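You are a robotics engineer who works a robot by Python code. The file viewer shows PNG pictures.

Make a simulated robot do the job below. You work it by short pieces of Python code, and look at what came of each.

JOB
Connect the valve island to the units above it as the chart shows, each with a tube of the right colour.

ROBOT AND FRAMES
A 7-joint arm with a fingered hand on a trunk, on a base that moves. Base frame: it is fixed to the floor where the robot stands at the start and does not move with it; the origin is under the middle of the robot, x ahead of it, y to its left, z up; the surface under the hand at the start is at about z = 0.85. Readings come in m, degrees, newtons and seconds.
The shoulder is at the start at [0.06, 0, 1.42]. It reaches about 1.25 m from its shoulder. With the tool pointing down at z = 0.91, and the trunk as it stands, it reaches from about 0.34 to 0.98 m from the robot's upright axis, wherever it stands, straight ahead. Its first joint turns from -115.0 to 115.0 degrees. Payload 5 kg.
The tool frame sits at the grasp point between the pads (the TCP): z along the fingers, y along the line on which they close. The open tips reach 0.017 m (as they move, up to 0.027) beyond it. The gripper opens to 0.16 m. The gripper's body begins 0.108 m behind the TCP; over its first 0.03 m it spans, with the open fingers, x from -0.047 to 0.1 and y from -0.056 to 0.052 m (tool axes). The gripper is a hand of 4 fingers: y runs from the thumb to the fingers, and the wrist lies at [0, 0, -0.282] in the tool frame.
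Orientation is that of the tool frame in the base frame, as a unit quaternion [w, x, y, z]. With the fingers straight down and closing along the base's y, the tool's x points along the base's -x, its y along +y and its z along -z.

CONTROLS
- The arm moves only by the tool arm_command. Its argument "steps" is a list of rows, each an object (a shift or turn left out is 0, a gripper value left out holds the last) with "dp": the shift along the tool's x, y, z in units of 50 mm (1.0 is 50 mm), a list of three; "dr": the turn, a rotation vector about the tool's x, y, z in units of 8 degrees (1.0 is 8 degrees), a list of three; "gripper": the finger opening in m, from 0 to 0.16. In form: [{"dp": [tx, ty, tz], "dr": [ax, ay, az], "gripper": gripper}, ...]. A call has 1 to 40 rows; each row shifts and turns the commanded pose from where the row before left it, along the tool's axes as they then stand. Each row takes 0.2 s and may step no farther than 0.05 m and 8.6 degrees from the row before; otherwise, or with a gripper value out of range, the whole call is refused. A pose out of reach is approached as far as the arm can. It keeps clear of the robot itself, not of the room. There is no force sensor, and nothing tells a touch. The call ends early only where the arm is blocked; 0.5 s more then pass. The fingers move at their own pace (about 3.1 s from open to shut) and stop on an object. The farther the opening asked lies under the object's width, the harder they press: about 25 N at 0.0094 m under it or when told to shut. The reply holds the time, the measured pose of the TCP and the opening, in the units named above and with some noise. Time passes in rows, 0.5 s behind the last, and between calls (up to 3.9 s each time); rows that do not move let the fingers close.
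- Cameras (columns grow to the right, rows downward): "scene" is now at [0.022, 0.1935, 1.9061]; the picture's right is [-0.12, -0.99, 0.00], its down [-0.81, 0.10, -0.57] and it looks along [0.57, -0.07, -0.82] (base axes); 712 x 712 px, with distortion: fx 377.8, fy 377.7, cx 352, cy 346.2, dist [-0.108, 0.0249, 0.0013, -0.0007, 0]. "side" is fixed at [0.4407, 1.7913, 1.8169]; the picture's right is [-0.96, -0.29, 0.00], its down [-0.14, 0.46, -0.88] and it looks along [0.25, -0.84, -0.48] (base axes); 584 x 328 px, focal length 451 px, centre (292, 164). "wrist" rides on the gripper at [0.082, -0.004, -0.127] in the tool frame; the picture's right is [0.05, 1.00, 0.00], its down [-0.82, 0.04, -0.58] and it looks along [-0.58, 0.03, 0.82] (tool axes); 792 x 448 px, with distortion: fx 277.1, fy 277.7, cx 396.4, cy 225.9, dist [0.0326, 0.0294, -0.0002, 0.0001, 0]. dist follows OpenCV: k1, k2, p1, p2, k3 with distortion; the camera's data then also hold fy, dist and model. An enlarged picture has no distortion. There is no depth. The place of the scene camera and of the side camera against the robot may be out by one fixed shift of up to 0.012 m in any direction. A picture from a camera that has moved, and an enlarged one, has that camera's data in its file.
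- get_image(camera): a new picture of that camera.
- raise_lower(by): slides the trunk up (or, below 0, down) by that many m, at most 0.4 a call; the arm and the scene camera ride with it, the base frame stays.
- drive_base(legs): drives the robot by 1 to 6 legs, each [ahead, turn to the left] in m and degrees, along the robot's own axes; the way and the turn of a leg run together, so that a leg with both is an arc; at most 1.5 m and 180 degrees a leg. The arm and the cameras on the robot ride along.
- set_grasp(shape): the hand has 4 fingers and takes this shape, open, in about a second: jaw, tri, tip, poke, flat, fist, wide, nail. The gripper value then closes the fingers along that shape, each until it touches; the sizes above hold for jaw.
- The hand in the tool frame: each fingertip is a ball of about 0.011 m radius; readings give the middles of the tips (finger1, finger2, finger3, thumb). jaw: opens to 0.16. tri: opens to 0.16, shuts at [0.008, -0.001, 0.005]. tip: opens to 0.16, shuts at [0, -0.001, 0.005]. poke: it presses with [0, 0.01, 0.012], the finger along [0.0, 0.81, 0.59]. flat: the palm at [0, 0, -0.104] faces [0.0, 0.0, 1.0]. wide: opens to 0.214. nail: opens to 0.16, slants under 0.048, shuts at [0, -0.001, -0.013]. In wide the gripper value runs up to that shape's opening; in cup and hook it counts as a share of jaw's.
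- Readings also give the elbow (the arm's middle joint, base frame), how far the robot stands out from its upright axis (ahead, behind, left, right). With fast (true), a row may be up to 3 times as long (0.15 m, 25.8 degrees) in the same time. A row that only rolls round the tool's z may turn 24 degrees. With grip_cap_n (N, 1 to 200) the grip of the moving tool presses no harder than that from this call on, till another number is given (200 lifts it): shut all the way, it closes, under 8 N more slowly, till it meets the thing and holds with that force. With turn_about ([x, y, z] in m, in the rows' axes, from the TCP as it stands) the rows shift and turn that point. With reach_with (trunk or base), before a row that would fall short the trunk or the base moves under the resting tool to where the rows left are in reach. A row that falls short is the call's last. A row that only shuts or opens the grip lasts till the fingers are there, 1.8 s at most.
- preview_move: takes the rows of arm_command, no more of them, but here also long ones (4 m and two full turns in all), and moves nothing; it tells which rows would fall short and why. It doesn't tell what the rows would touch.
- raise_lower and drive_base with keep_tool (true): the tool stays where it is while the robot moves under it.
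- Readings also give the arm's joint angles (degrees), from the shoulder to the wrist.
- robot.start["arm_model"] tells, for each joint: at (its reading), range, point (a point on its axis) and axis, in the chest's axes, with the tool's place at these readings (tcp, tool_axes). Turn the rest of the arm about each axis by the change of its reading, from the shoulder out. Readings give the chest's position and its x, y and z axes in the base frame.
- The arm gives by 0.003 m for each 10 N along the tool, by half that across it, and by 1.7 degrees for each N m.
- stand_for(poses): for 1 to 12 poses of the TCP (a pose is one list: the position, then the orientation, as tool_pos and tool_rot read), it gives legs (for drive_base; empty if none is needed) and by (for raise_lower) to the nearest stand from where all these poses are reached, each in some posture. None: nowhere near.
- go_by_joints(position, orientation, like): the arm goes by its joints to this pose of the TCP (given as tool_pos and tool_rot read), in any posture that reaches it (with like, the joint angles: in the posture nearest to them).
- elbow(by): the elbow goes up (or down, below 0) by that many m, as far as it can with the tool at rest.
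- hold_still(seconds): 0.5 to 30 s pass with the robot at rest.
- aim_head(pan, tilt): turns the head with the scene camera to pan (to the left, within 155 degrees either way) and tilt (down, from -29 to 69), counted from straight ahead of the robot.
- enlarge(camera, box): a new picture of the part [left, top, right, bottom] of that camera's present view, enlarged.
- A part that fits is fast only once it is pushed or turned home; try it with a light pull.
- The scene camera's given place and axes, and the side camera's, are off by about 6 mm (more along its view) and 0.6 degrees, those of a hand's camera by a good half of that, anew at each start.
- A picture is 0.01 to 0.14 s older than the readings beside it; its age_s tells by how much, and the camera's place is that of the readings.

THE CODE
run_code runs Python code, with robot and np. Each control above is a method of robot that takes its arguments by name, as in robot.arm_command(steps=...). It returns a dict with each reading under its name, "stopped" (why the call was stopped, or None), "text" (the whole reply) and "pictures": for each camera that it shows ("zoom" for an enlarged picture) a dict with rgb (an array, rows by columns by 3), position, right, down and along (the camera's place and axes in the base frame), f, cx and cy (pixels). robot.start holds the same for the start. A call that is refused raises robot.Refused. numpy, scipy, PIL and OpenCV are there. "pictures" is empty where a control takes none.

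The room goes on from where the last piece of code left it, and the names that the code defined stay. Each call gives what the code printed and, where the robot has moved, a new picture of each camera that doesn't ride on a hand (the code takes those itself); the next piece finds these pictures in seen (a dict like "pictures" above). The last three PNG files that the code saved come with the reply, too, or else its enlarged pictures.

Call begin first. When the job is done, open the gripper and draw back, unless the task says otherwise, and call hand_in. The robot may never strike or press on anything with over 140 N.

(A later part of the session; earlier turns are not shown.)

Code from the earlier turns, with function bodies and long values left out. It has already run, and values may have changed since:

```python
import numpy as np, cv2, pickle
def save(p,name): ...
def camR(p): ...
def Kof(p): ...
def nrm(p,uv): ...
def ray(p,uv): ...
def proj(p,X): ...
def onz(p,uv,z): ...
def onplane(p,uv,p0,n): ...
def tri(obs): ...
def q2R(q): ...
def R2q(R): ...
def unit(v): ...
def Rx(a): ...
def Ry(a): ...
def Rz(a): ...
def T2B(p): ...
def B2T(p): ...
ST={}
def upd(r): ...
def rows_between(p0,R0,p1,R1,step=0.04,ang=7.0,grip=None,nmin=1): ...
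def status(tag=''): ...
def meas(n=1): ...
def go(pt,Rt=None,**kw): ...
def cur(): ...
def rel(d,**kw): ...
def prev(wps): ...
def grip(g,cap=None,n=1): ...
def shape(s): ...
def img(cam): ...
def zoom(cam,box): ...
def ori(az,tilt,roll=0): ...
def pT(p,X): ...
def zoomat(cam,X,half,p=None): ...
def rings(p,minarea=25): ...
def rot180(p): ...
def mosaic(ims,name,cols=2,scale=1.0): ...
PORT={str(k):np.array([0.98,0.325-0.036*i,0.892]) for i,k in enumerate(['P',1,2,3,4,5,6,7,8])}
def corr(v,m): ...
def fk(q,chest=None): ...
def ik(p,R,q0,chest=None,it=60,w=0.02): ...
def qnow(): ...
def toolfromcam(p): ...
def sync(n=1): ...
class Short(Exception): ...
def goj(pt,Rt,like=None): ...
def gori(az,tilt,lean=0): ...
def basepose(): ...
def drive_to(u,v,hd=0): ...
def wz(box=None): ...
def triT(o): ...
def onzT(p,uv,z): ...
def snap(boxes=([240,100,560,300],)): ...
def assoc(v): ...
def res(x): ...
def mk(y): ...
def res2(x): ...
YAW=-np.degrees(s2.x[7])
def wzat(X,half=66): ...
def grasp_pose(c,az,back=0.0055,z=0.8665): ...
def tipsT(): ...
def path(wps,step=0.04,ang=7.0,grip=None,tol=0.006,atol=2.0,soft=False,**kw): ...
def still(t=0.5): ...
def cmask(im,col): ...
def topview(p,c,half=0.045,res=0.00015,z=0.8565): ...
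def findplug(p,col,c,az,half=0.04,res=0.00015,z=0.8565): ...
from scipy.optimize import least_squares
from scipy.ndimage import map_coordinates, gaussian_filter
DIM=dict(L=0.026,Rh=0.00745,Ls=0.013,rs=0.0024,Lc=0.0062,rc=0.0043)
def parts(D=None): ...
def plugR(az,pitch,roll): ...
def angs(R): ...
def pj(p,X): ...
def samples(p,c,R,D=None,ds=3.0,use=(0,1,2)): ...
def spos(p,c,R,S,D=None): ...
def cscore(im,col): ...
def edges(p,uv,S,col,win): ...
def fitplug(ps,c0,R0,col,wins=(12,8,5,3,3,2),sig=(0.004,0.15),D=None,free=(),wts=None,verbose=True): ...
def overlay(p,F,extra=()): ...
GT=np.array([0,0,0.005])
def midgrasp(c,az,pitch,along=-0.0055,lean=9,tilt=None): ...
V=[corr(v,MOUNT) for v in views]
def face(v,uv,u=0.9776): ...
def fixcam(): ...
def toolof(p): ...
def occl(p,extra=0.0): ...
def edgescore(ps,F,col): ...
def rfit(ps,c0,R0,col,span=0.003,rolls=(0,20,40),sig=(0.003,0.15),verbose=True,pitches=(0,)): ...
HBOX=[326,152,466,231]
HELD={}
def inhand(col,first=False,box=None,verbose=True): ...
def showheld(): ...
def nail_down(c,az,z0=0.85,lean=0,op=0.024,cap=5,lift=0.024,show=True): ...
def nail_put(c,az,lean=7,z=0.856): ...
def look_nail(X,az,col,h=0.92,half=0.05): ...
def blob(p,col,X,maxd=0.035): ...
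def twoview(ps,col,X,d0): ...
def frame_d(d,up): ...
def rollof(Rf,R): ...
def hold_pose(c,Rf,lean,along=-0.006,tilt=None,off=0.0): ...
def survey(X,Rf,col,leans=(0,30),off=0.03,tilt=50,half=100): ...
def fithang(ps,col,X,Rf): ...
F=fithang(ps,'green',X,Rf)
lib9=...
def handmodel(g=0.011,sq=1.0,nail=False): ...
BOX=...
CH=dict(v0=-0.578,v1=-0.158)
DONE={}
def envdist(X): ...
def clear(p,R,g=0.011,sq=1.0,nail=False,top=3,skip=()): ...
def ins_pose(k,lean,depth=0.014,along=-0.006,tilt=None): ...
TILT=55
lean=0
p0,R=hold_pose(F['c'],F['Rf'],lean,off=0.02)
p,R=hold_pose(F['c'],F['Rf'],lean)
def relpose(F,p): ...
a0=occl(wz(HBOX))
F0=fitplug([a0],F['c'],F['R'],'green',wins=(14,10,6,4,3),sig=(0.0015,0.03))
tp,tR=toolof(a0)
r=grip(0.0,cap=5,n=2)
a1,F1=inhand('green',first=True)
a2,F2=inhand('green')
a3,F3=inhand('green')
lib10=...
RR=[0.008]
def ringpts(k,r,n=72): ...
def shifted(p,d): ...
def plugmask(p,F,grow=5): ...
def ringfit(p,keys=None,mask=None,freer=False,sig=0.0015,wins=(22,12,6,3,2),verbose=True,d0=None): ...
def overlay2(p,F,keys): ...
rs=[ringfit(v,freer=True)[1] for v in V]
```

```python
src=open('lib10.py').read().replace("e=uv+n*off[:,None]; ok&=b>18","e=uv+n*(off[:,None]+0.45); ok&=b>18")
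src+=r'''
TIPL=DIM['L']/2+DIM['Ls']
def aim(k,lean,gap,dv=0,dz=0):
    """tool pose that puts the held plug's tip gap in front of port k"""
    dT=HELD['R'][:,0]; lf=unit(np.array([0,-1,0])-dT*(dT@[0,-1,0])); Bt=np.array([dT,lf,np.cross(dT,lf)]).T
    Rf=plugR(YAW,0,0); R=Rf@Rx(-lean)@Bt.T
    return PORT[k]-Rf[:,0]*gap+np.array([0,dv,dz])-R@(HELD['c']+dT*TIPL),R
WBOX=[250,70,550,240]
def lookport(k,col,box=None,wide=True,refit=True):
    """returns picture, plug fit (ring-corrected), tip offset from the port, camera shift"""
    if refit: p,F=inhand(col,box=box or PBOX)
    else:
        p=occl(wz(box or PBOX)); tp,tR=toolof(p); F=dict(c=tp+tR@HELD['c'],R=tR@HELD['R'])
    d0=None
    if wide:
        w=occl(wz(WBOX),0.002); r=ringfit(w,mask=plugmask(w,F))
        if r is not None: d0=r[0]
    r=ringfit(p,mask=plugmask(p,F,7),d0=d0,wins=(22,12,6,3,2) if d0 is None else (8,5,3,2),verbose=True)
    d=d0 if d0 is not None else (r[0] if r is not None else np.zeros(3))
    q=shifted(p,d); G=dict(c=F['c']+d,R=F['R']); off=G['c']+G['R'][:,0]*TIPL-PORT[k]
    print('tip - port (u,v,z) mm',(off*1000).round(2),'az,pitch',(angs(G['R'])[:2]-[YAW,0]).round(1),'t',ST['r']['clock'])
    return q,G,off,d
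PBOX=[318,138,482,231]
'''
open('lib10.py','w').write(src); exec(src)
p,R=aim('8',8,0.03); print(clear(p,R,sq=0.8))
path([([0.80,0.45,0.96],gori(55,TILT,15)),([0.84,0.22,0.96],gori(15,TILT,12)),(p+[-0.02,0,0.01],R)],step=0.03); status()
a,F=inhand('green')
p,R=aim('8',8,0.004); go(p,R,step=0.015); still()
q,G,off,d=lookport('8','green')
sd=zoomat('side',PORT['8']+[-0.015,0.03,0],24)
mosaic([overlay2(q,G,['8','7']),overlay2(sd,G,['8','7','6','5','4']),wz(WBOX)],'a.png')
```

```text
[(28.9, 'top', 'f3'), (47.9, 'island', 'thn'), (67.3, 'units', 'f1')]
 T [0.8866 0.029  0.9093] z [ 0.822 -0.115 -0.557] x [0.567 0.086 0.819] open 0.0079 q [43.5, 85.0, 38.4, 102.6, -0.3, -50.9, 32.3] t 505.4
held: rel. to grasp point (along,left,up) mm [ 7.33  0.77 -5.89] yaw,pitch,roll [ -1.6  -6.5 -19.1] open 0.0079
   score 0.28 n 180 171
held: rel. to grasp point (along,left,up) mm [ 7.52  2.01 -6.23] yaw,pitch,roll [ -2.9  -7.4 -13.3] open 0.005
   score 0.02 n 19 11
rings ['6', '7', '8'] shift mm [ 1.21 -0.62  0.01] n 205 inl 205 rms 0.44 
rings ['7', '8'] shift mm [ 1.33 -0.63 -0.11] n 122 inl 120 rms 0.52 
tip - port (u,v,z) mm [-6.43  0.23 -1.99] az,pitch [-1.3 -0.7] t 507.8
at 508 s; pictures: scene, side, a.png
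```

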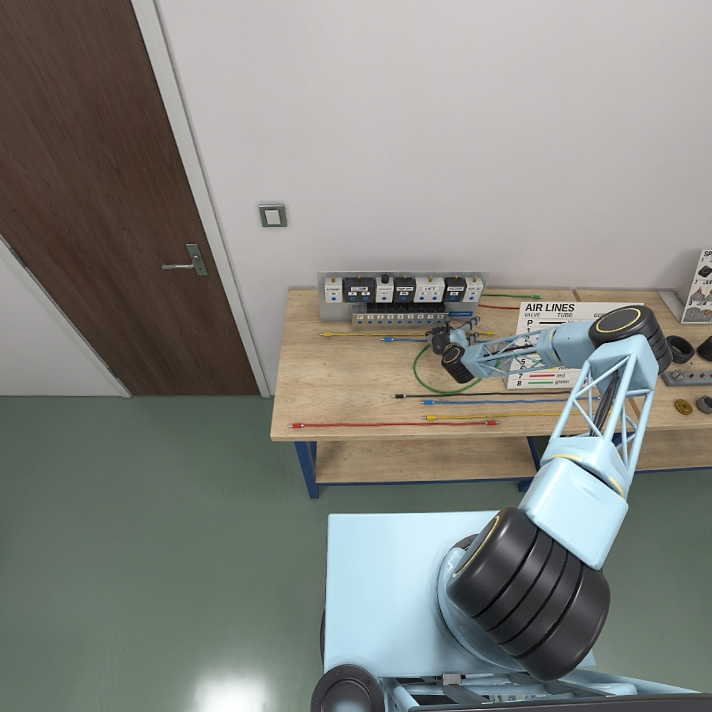

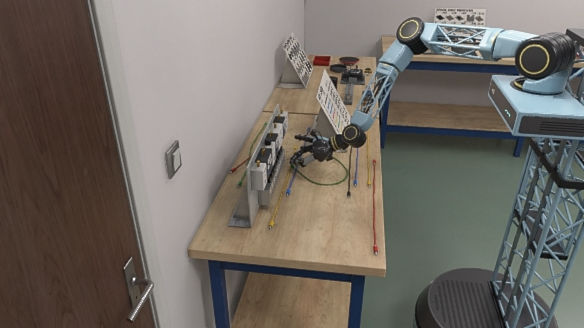

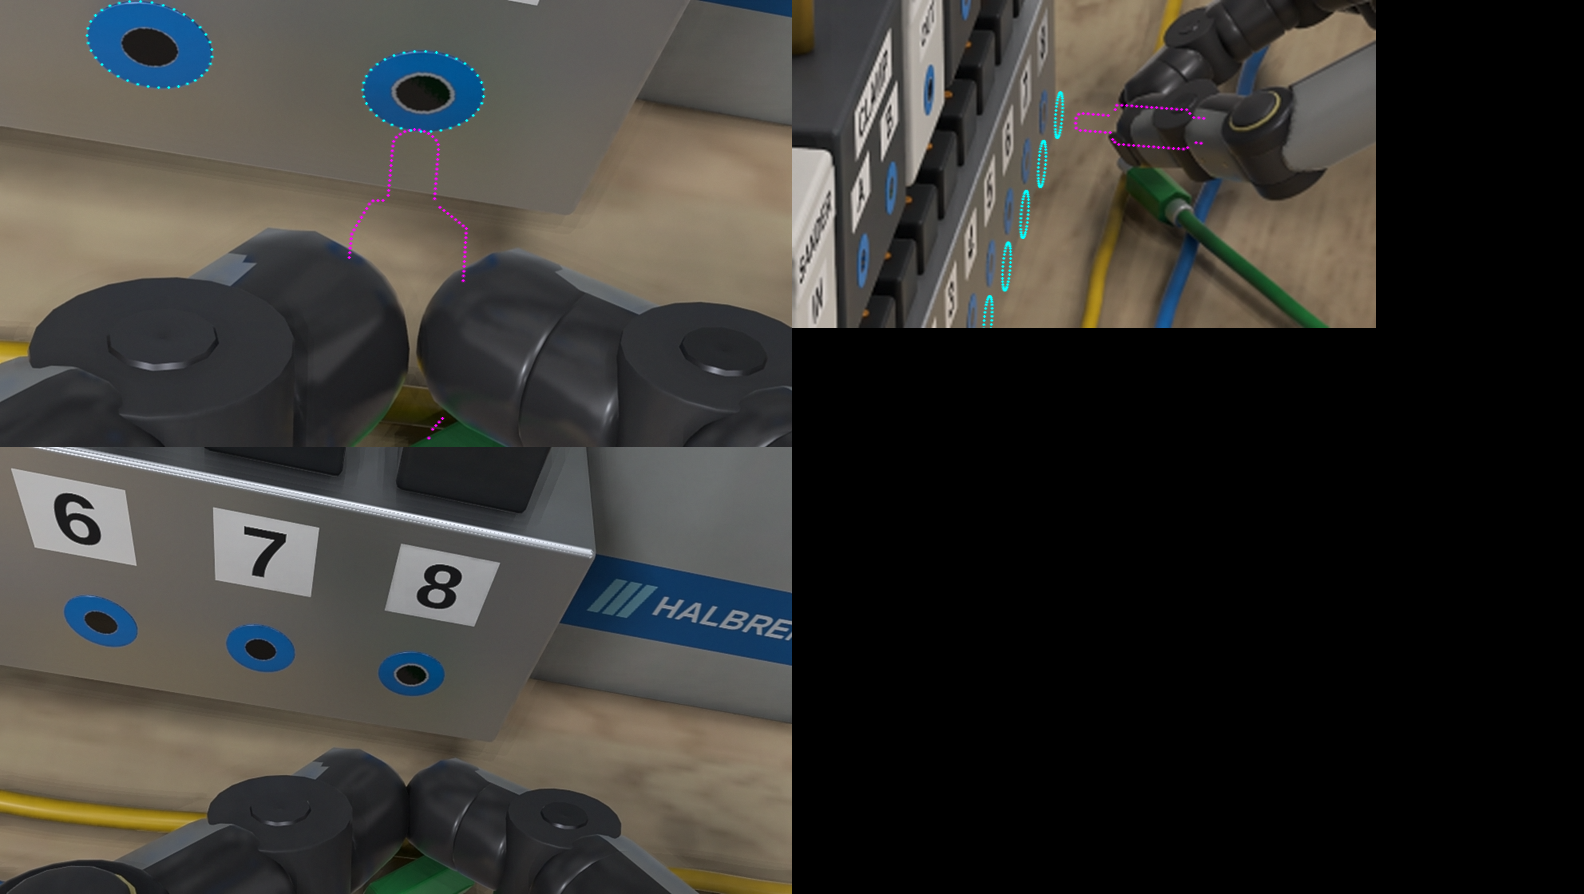

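```python
grip(0.03); path([([0.86,0.05,0.96],None),([0.75,0.10,1.10],gori(0,45,0))],step=0.02); status()
GN=np.array([0,0,-0.013])
def ins_nail(k,lean,tilt,along=-0.007,depth=0.014):
    Rf=plugR(YAW,0,0); c=PORT[k]+Rf[:,0]*(depth-0.014-0.0129); R=Rf@Rx(-lean)@ori(0,tilt,0)
    return c+Rf[:,0]*along-R@GN,R
for k,prevk,leans in (('8',None,(0,10,20)),('7','8',(25,30,35)),('4','5',(36,40,44,48,52)),('VAC','SIDE',(40,50,60)),('LA','LB',(42,48,55,65)),('CB','REG',(48,55,65))):
    DONE.clear()
    if prevk: DONE[prevk]=1
    for tl in (20,30,40,50,60):
        print(k,tl,[(l,min(clear(*ins_nail(k,l,tl),sq=0.65,nail=True)[0],clear(*ins_nail(k,l,tl),sq=0.9,nail=True)[0])) for l in leans])
DONE.clear()
save(wz(),'a.png')
```

```text
T [0.7478 0.0985 1.1002] z [ 0.712  0.002 -0.702] x [ 0.702 -0.004  0.712] open 0.0303 q [50.6, 58.7, 47.7, 131.9, 20.1, -44.3, 33.5] t 512.8
8 20 [(0, (-38.8, 'units', 'cam')), (10, (-38.8, 'units', 'cam')), (20, (-38.9, 'units', 'cam'))]
8 30 [(0, (-14.0, 'units', 'cam')), (10, (-14.1, 'units', 'cam')), (20, (-14.2, 'units', 'cam'))]
8 40 [(0, (1.7, 'top', 'f3')), (10, (7.2, 'island', 'th')), (20, (7.2, 'island', 'th'))]
8 50 [(0, (-0.1, 'top', 'f3')), (10, (7.3, 'island', 'th')), (20, (7.3, 'island', 'th'))]
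8 60 [(0, (-0.9, 'top', 'f3')), (10, (7.4, 'island', 'th')), (20, (7.4, 'island', 'th'))]
7 20 [(25, (-39.0, 'units', 'cam')), (30, (-35.8, 'units', 'cam')), (35, (-29.0, 'units', 'cam'))]
7 30 [(25, (-14.3, 'units', 'cam')), (30, (-14.3, 'units', 'cam')), (35, (-14.3, 'units', 'cam'))]
7 40 [(25, (-0.9, 'plug8', 'f2')), (30, (0.3, 'sol', 'f1p')), (35, (-2.2, 'sol', 'f1p'))]
7 50 [(25, (-1.2, 'plug8', 'f2')), (30, (1.5, 'plug8', 'f2')), (35, (2.1, 'sol', 'f1p'))]
7 60 [(25, (-1.6, 'plug8', 'f2')), (30, (1.2, 'plug8', 'f2')), (35, (0.0, 'top', 'thp'))]
4 20 [(36, (-27.5, 'units', 'cam')), (40, (-21.3, 'units', 'cam')), (44, (-14.6, 'units', 'cam')), (48, (-7.4, 'units', 'cam')), (52, (-10.1, 'top', 'thp'))]
4 30 [(36, (-16.3, 'sol', 'f1')), (40, (-14.7, 'units', 'cam')), (44, (-14.6, 'units', 'cam')), (48, (-9.6, 'units', 'cam')), (52, (-11.5, 'top', 'thp'))]
4 40 [(36, (-11.6, 'sol', 'f1')), (40, (-6.5, 'sol', 'f1')), (44, (-4.2, 'top', 'thp')), (48, (-8.9, 'top', 'thp')), (52, (-13.5, 'top', 'thp'))]
4 50 [(36, (-7.1, 'sol', 'f1')), (40, (-2.3, 'sol', 'f1')), (44, (-7.0, 'top', 'thp')), (48, (-11.6, 'top', 'thp')), (52, (-15.9, 'top', 'thp'))]
4 60 [(36, (-2.9, 'sol', 'f1')), (40, (-5.8, 'top', 'thp')), (44, (-10.3, 'top', 'thp')), (48, (-14.6, 'top', 'thp')), (52, (-18.7, 'top', 'thp'))]
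VAC 20 [(40, (-15.5, 'units', 'f1')), (50, (-11.4, 'brass', 'cam')), (60, (-19.4, 'brass', 'cam'))]
VAC 30 [(40, (-11.0, 'units', 'f1')), (50, (-5.4, 'brass', 'f1')), (60, (-12.3, 'units', 'cam'))]
VAC 40 [(40, (-6.5, 'units', 'f1')), (50, (-4.4, 'brass', 'f1')), (60, (0.6, 'brass', 'f1'))]
VAC 50 [(40, (-2.7, 'brass', 'f1')), (50, (-1.5, 'brass', 'f1')), (60, (3.9, 'brass', 'f1'))]
VAC 60 [(40, (0.1, 'brass', 'f1')), (50, (2.6, 'brass', 'f1')), (60, (7.5, 'units', 'th'))]
LA 20 [(42, (-12.8, 'units', 'f1')), (48, (-7.6, 'brass', 'cam')), (55, (-19.7, 'brass', 'cam')), (65, (-27.5, 'units', 'cam'))]
LA 30 [(42, (-8.4, 'units', 'f1')), (48, (-5.7, 'brass', 'f1')), (55, (-5.1, 'brass', 'f1')), (65, (-14.6, 'units', 'cam'))]
LA 40 [(42, (-4.8, 'brass', 'f1')), (48, (-4.8, 'brass', 'f1')), (55, (-2.6, 'brass', 'f1')), (65, (3.3, 'brass', 'f1'))]
LA 50 [(42, (-3.0, 'brass', 'f1')), (48, (-2.5, 'brass', 'f1')), (55, (0.9, 'brass', 'f1')), (65, (6.2, 'brass', 'f1'))]
LA 60 [(42, (-0.2, 'brass', 'f1')), (48, (1.5, 'brass', 'f1')), (55, (5.0, 'brass', 'f1')), (65, (7.2, 'units', 'th'))]
CB 20 [(48, (-12.0, 'knob', 'f1')), (55, (-16.2, 'brass', 'cam')), (65, (-27.5, 'units', 'cam'))]
CB 30 [(48, (-12.2, 'knob', 'f1')), (55, (-8.1, 'knob', 'f1')), (65, (-15.1, 'units', 'cam'))]
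CB 40 [(48, (-11.2, 'knob', 'f1')), (55, (-4.5, 'knob', 'f1')), (65, (3.1, 'brass', 'f1'))]
CB 50 [(48, (-7.2, 'knob', 'f1')), (55, (0.4, 'knob', 'f1')), (65, (6.0, 'brass', 'f1'))]
CB 60 [(48, (-2.8, 'knob', 'f1')), (55, (4.6, 'brass', 'f1')), (65, (6.7, 'units', 'th'))]
at 513 s; pictures: scene, side, a.png
```

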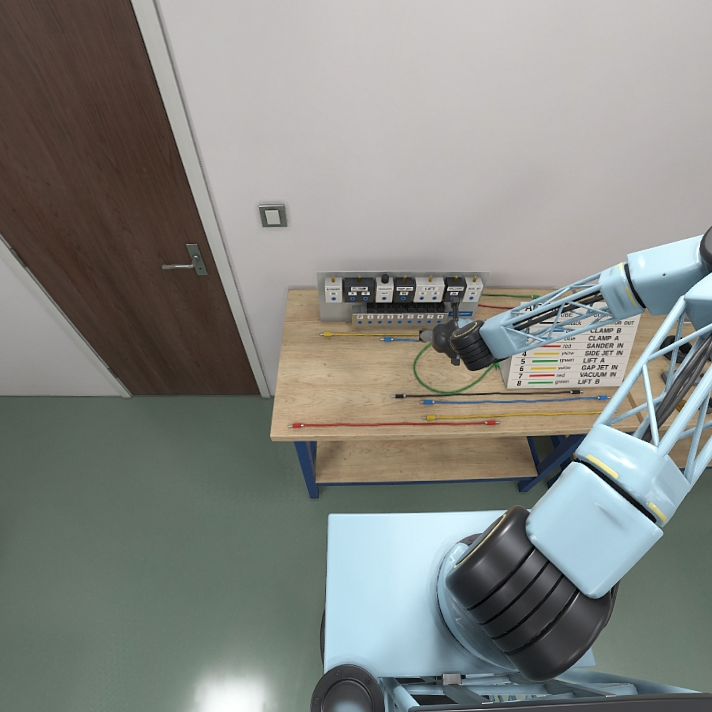

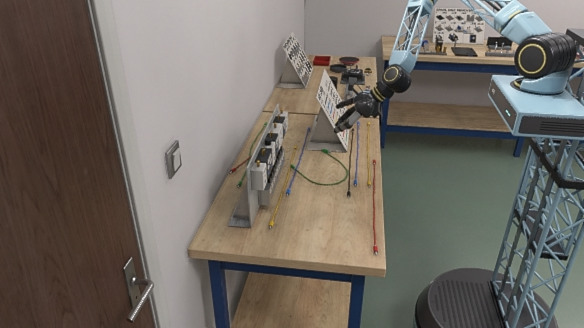

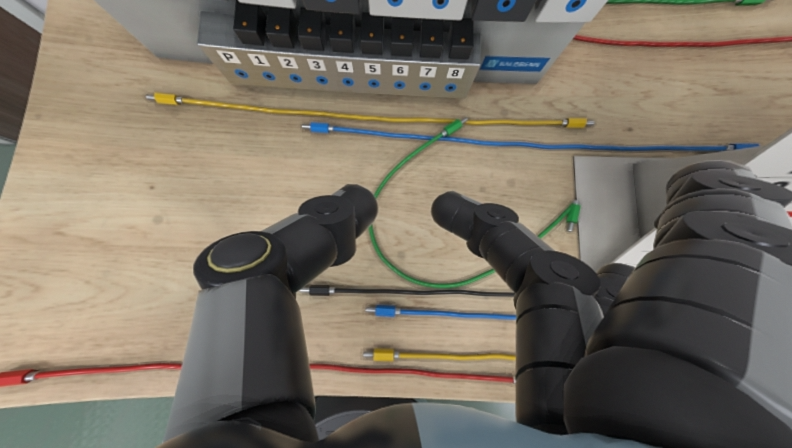

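```python
w=wz(); 
for uv in [(454,128),(420,150),(385,185),(372,225),(400,275),(570,217)]: print(onzT(w,uv,0.854))
r=upd(robot.elbow(by=0.3)); sync(); status()
shape('nail')
path([([0.75,0.2,1.08],gori(60,20,0)),([0.78,0.2,1.05],gori(120,0,0)),([0.84,0.12,0.95],gori(150,0,0))],grip=0.05); still(); status()
w=wz(); tv=topview(w,[0.84,0.1],half=0.15,res=0.0005,z=0.853); save(tv,'a.png')
```

```text
[0.9403 0.0144 0.854 ]
[0.9021 0.0658 0.854 ]
[0.8447 0.1162 0.854 ]
[0.784  0.1322 0.854 ]
[0.7149 0.0892 0.854 ]
[ 0.8083 -0.1547  0.854 ]
 T [0.7504 0.0998 1.0996] z [ 0.709  0.003 -0.705] x [ 0.705 -0.003  0.709] open 0.0304 q [17.0, 44.0, 9.7, 131.8, -4.7, -39.7, 81.4] t 515.6
 T [0.8375 0.119  0.9506] z [-0.002  0.001 -1.   ] x [-0.865  0.501  0.002] open 0.05 q [32.6, 76.1, 47.1, 85.1, -67.3, 50.4, -21.9] t 522.3
at 522 s; pictures: scene, side, a.png
```

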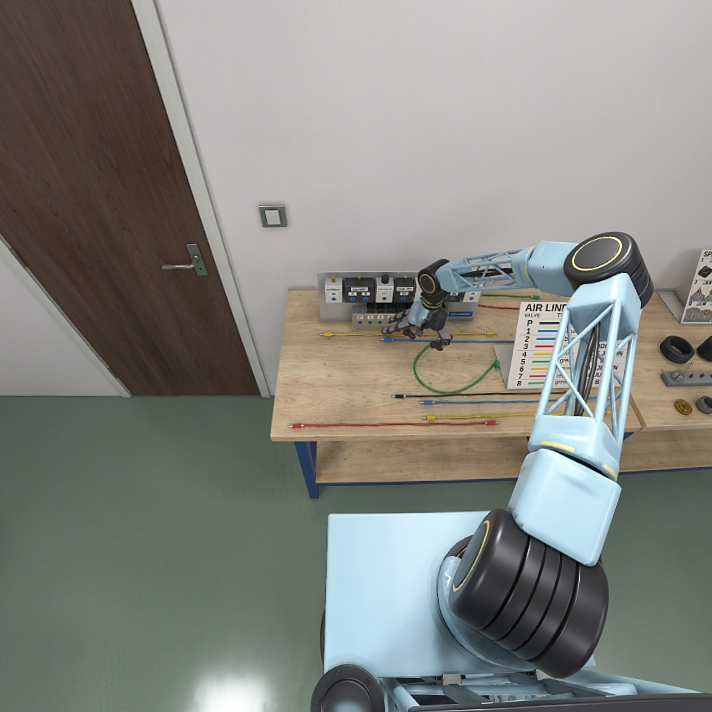

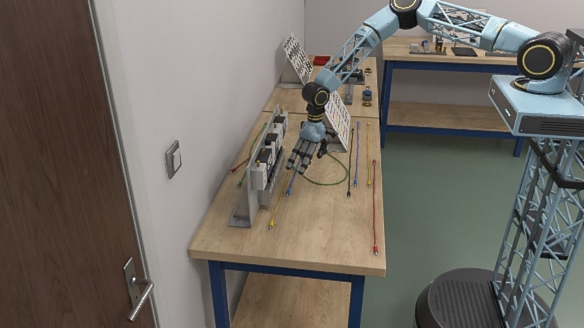

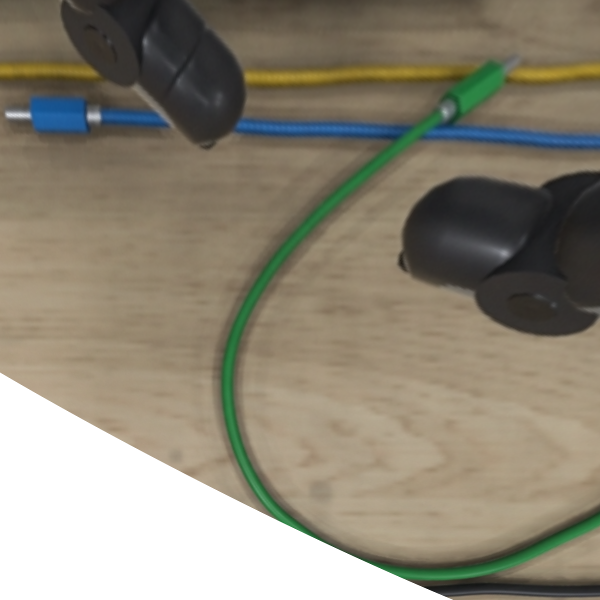

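```python
a=nail_down([0.83,0.13],160,op=0.018,lift=0.04)
print(prev([([0.78,0.2,0.97],gori(200,0,0)),([0.78,0.30,0.97],gori(265,0,0))]))
path([([0.78,0.2,0.98],gori(200,0,0)),([0.78,0.30,0.98],gori(265,0,0)),([0.78,0.36,0.90],gori(265,0,7))],step=0.02); status()
b=wz(); mosaic([a,b],'a.png')
```

```text
down [-0.0021  0.0019  0.    ] [ 0.14  0.22 -0.01]
shut 0.0 [[0.0301, 0.1226, -0.0128], [-0.0002, 0.0087, -0.0114], [-0.0294, 0.1226, -0.0133], [0.0, -0.0127, -0.0136]]
lifted 0.0 [[0.0296, 0.1003, 0.0018], [-0.0002, 0.0087, -0.0114], [-0.0298, 0.1011, 0.0014], [0.0, -0.0127, -0.0136]]
every row is in reach
fingertips at the last pose, as now bent (base frame): [[0.628, 0.376, 0.968], [0.717, 0.411, 0.98], [0.625, 0.436, 0.968], [0.739, 0.413, 0.982]]
 T [0.7792 0.3626 0.8974] z [-0.124  0.009 -0.992] x [-0.085 -0.996  0.002] open 0.0 q [18.4, 88.0, 57.1, 82.1, -75.3, 61.1, -118.5] t 533.5
at 534 s; pictures: scene, side, a.png
```

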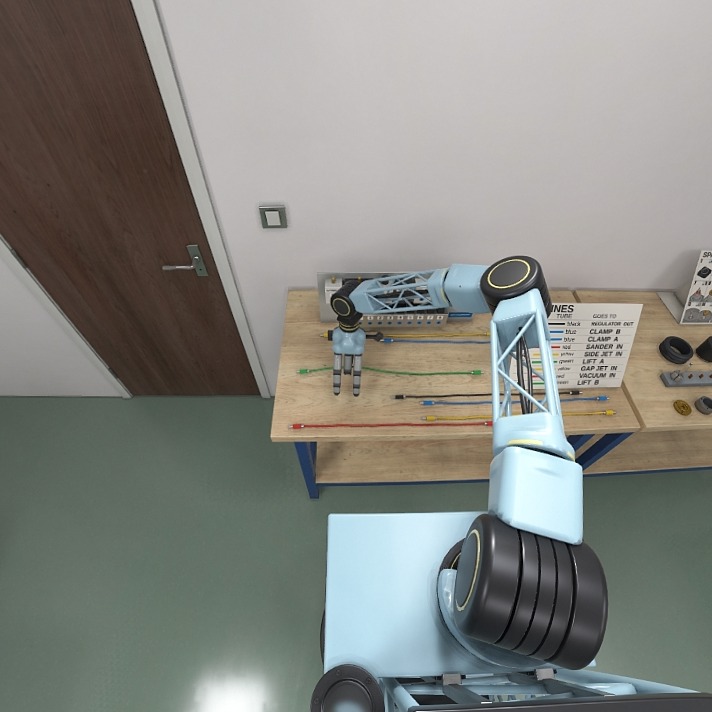

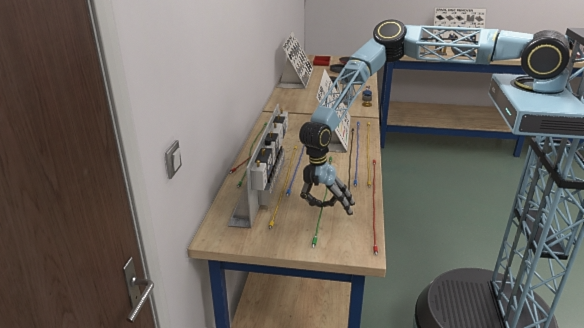

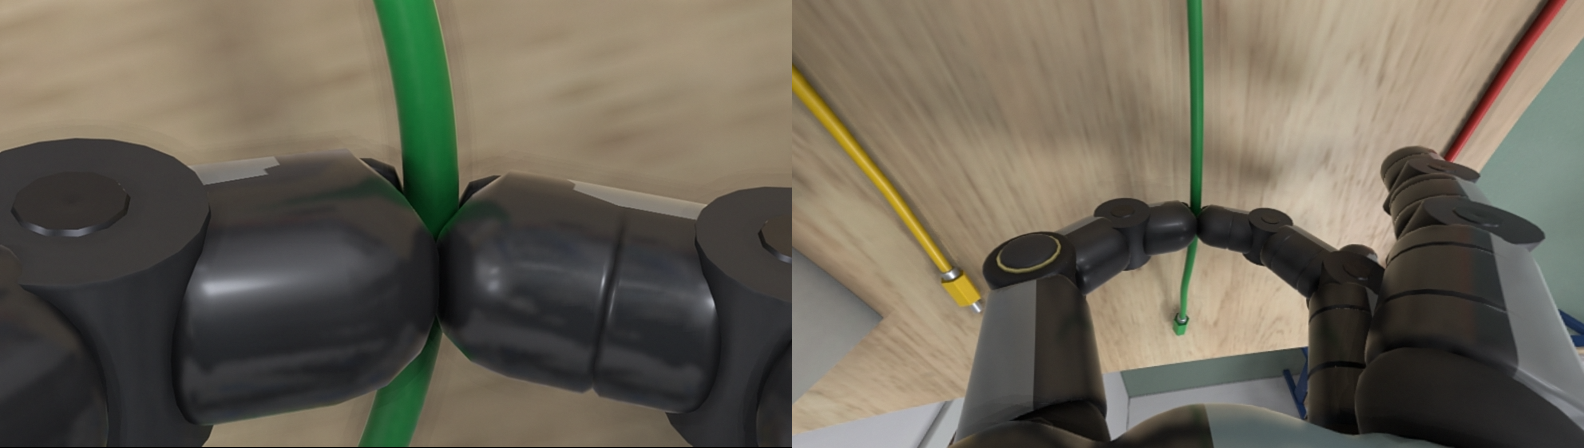

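```python
print(onzT(b,(1181-792,326),0.857))
path([([0.76,0.45,0.89],gori(268,0,7)),([0.75,0.52,0.872],gori(270,0,7))],step=0.012)
go([0.75,0.52,0.856],None,step=0.004,soft=True); grip(0.02); rel([0,0,0.08],step=0.015)
shape('tip')
path([([0.70,0.55,1.0],gori(180,0,0)),([0.73,0.66,0.92],gori(90,15,5))],grip=0.075); still(); status()
w=wz(); save(w,'a.png'); save(zoomat('scene',[0.75,0.62,0.84],45),'b.png')
```

```text
[0.7911 0.5221 0.857 ]
 T [0.7283 0.6605 0.9192] z [ 0.081  0.256 -0.963] x [-0.027  0.967  0.255] open 0.0744 q [-13.6, 73.2, 33.6, 84.0, -54.2, 24.7, 69.5] t 548.4
at 548 s; pictures: scene, side, a.png, b.png
```

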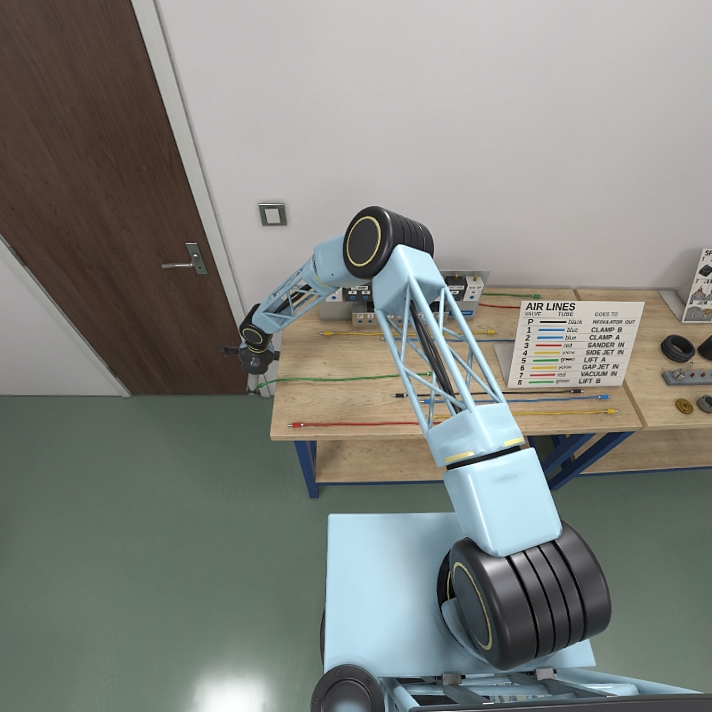

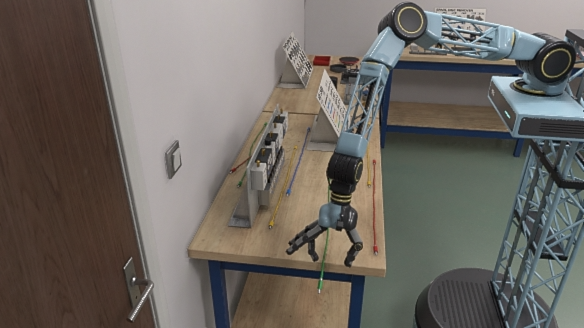

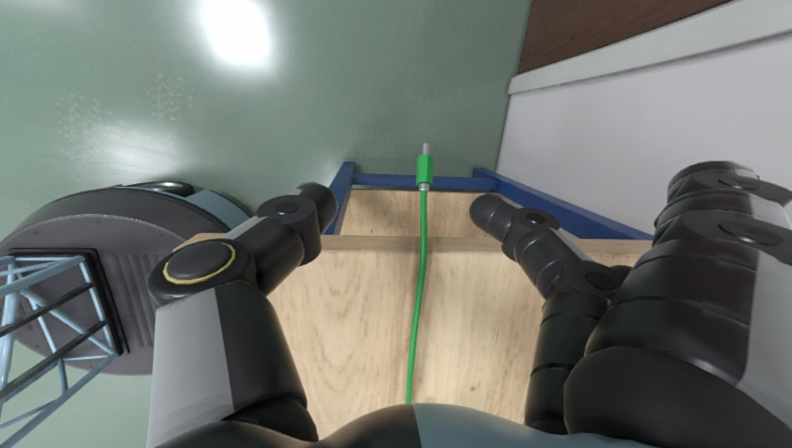

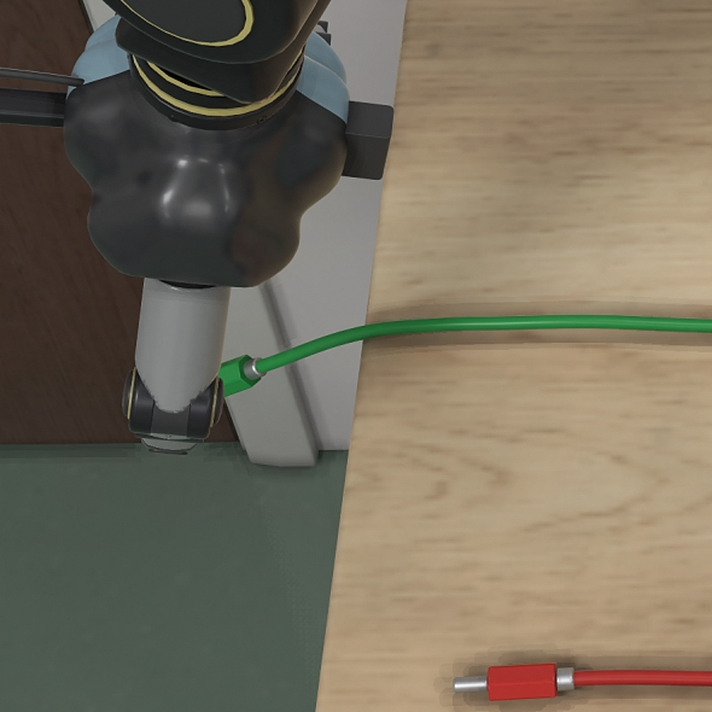

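```python
X=onzT(w,(425,168),0.818); Rf=plugR(90,-34,0)
ps=survey(X,Rf,'green',leans=(-5,35))
F=fithang(ps,'green',X,Rf)
for g in ps:
    G=fitplug([g],F['c'],F['R'],'green',sig=(0.003,0.05)); print('  single view depth bias mm',1000*(G['c']-F['c'])@B2T(g['along']))
lean=(-(F['roll']+30)+15)%60-15; print('lean',lean)
for l in (lean-60,lean,lean+60):
    p,R=hold_pose(F['c'],F['Rf'],l); print(l,clear(p,R,0.026,0,top=1),clear(p,R,0.011,1,top=1))
mosaic([overlay(p,F) for p in ps],'a.png')
```

```text
twoview c [0.7586 0.6692 0.8135] [0.0001, 0.0001] d [ 0.0715  0.8312 -0.5514]
hang c [0.7585 0.6684 0.8145] az,pitch [ 84.7 -35.2] roll -24.5 n 379 352 [(-30, 0.29), (-30, 0.29), (-30, 0.29), (-24, 0.31)]
fit c [0.7584 0.6681 0.8136] az,pitch,roll [ 84.7 -36.  -26.7] n 189 inl 0.99 rms 0.43
  single view depth bias mm 0.9641377786375621
fit c [0.7595 0.6682 0.813 ] az,pitch,roll [ 84.4 -35.3  29.8] n 184 inl 1.0 rms 0.5
  single view depth bias mm 1.8589140888539522
lean -5.51548281356331
-65.51548281356331 [(-30.7, 'top', 'f3p')] [(-31.8, 'top', 'f3p')]
-5.51548281356331 [(-9.6, 'top', 'f3p')] [(-4.6, 'top', 'f3p')]
54.48451718643669 [(-12.7, 'top', 'thp')] [(-10.7, 'top', 'thp')]
at 553 s; pictures: scene, side, a.png
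```

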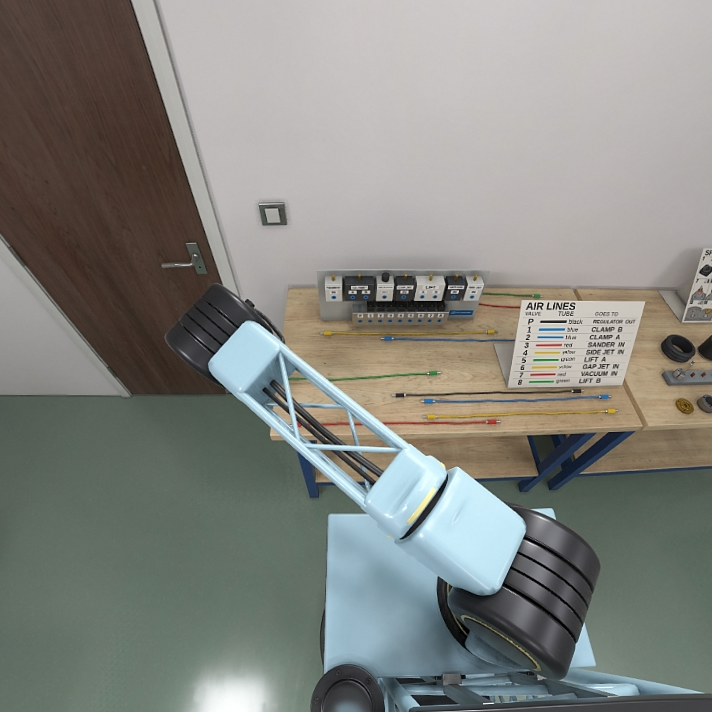

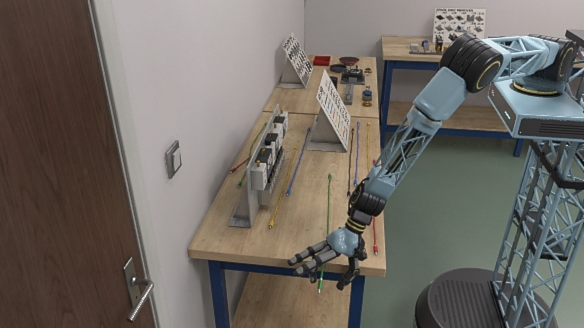

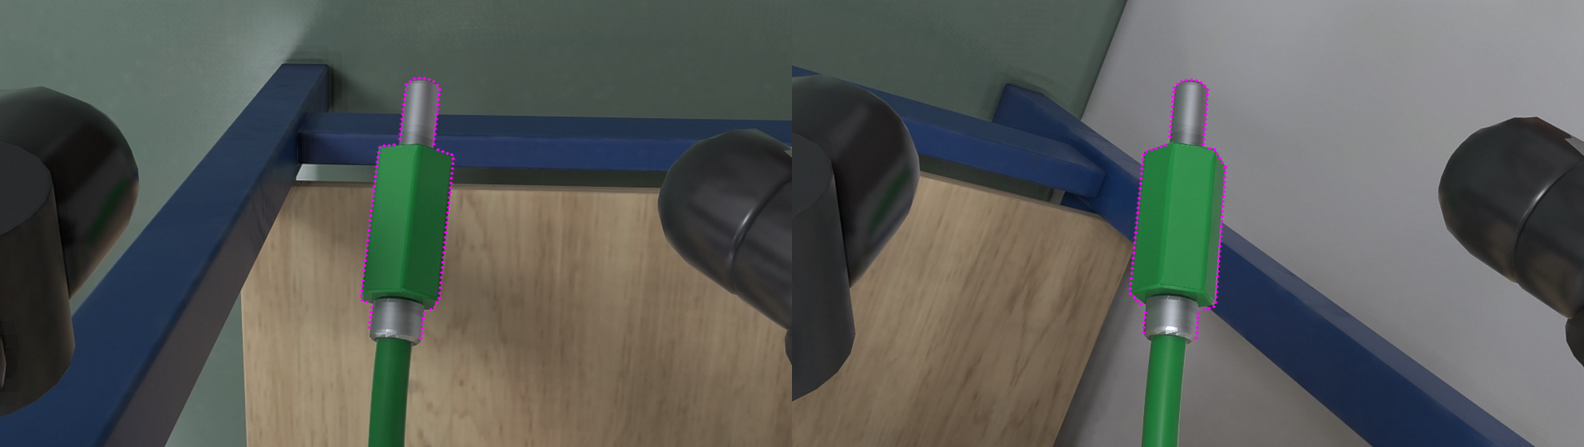

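```python
TILT=40
p,R=hold_pose(F['c'],F['Rf'],-2); print(clear(p,R,0.026,0,top=1),clear(p,R,0.011,1,top=1))
def padgap(p):
    g=p['rgb'].astype(float); return None
ims=[]
p0,R=hold_pose(F['c'],F['Rf'],-2,off=0.02); go(p0,R,grip=0.028,step=0.02)
for off in (3,0,-3):
    p,R=hold_pose(F['c'],F['Rf'],-2,off=off/1000); go(p,R,step=0.006,grip=0.026); still()
    a0=occl(wz(HBOX)); F0=rfit([a0],F['c'],F['R'],'green',rolls=(0,),sig=(0.002,0.08),verbose=False); print('off',off,'before',*[x.round(1) for x in relpose(F0,a0)],'two-view',relpose(F,a0)[0].round(1))
    tp,tR=toolof(a0); HELD['c']=tR.T@(F0['c']-tp); HELD['R']=tR.T@F0['R']
    r=grip(0.0,cap=10,n=2); a1,F1=inhand('green',first=True); still(4.0); a2,F2=inhand('green'); ft=ST['r']['fingertips']; print('   tips',ft[1],ft[3])
    ims+=[a0['rgb'][:,130:660],overlay(a1,F1)[:,130:660],overlay(a2,F2)[:,130:660]]
    grip(0.026); still()
mosaic(ims,'a.png',cols=3)
```

```text
[(5.4, 'top', 'f3')] [(7.9, 'top', 'f3p')]
off 3 before [ 5.6 -2.1 -2.7] [ -0.1   0.9 -25.9] two-view [ 6.6 -2.7 -1.1]
held: rel. to grasp point (along,left,up) mm [ 5.23 -0.27 -2.49] yaw,pitch,roll [  1.5   0.5 -24.9] open 0.0102
   score 0.34 n 219 212
held: rel. to grasp point (along,left,up) mm [ 5.33 -0.31 -2.65] yaw,pitch,roll [  2.    0.6 -24.3] open 0.0094
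   score 0.33 n 220 215
   tips [0.0004, 0.0154, 0.0058] [0.001, -0.0155, 0.004]
off 0 before [ 5.2 -1.8  0.7] [  0.1   0.5 -25. ] two-view [ 5.2 -2.1  1.2]
held: rel. to grasp point (along,left,up) mm [4.81 0.13 0.64] yaw,pitch,roll [  1.7   0.2 -24.1] open 0.0108
   score 0.32 n 224 219
held: rel. to grasp point (along,left,up) mm [4.83 0.09 0.65] yaw,pitch,roll [  1.7   0.1 -24.1] open 0.0107
   score 0.33 n 224 219
   tips [0.0003, 0.0145, 0.0061] [-0.0004, -0.0172, 0.0042]
off -3 before [ 5.1 -2.1  3.4] [ -0.3   0.5 -25.3] two-view [ 5.  -1.5  3.3]
held: rel. to grasp point (along,left,up) mm [ 5.36 -1.3   1.24] yaw,pitch,roll [  1.3   2.  -20.4] open 0.0112
   score 0.32 n 220 206
held: rel. to grasp point (along,left,up) mm [ 5.48 -1.24  1.03] yaw,pitch,roll [  1.8   2.2 -19.8] open 0.0101
   score 0.32 n 215 203
   tips [0.0, 0.0143, 0.0052] [-0.0005, -0.0159, 0.0042]
at 582 s; pictures: scene, side, a.png
```

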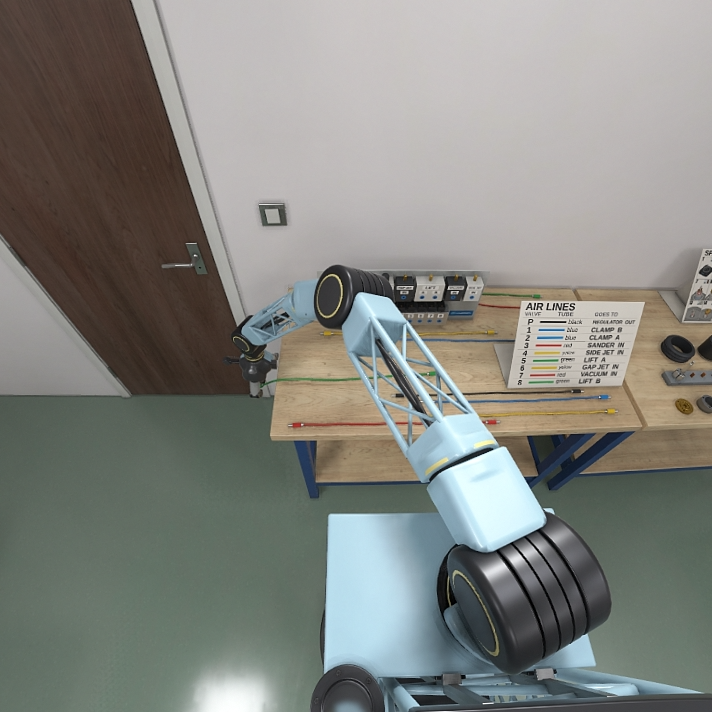

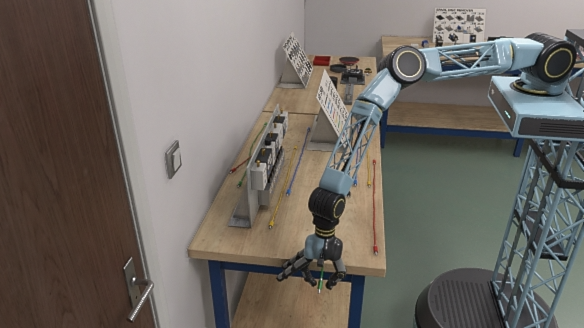

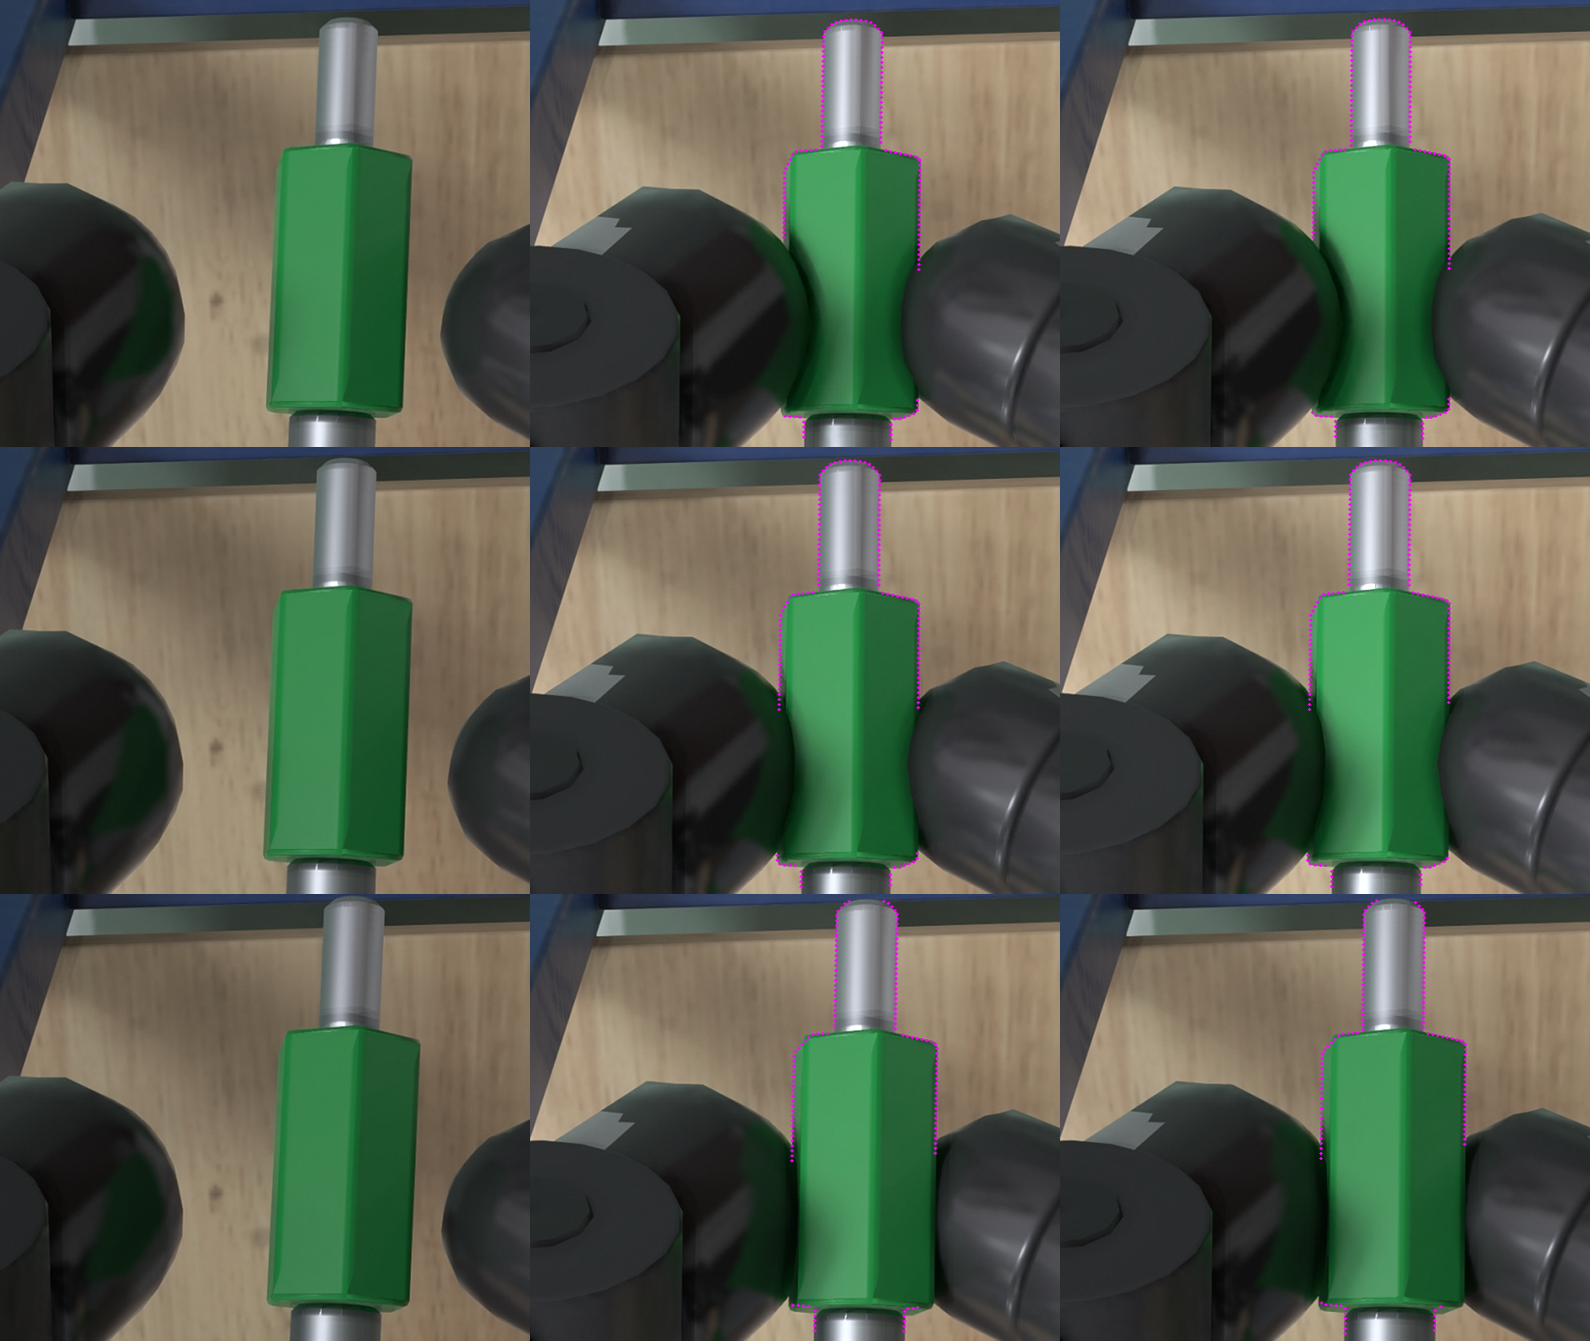

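```python
p,R=hold_pose(F['c'],F['Rf'],-2,off=0.0005); go(p,R,step=0.006,grip=0.026); grip(0.0,cap=10,n=2)
rel([-0.006,0.012,-0.014],step=0.005); grip(0.03); still(1.0)
X=F['c']+[-0.006,0.010,-0.018]; Rf=plugR(88,-45,0)
go(cur()[0]+[0,0.02,0.03],None,grip=0.06,step=0.01)
TILT=55
ps=survey(X,Rf,'green',leans=(0,35)); F=fithang(ps,'green',X,Rf)
lean=(-(F['roll']+30)+15)%60-15; print('lean',lean)
for l in (lean,lean+4,lean+8):
    p,R=hold_pose(F['c'],F['Rf'],l); print(l,clear(p,R,0.026,0,top=1),clear(p,R,0.011,1,top=1))
mosaic([overlay(p,F) for p in ps],'a.png')
```

```text
twoview c [0.7528 0.6745 0.7906] [0.0002, 0.0002] d [ 0.0255  0.7063 -0.7074]
hang c [0.7528 0.674  0.791 ] az,pitch [ 88.  -44.5] roll -12.0 n 378 336 [(-2, 0.28), (4, 0.3), (-12, 0.34), (-12, 0.34)]
lean 41.99927844093931
41.99927844093931 [(4.8, 'top', 'thp')] [(6.2, 'top', 'thp')]
45.99927844093931 [(0.8, 'top', 'thp')] [(2.2, 'top', 'thp')]
49.99927844093931 [(-2.7, 'top', 'thp')] [(-1.4, 'top', 'thp')]
at 593 s; pictures: scene, side, a.png
```

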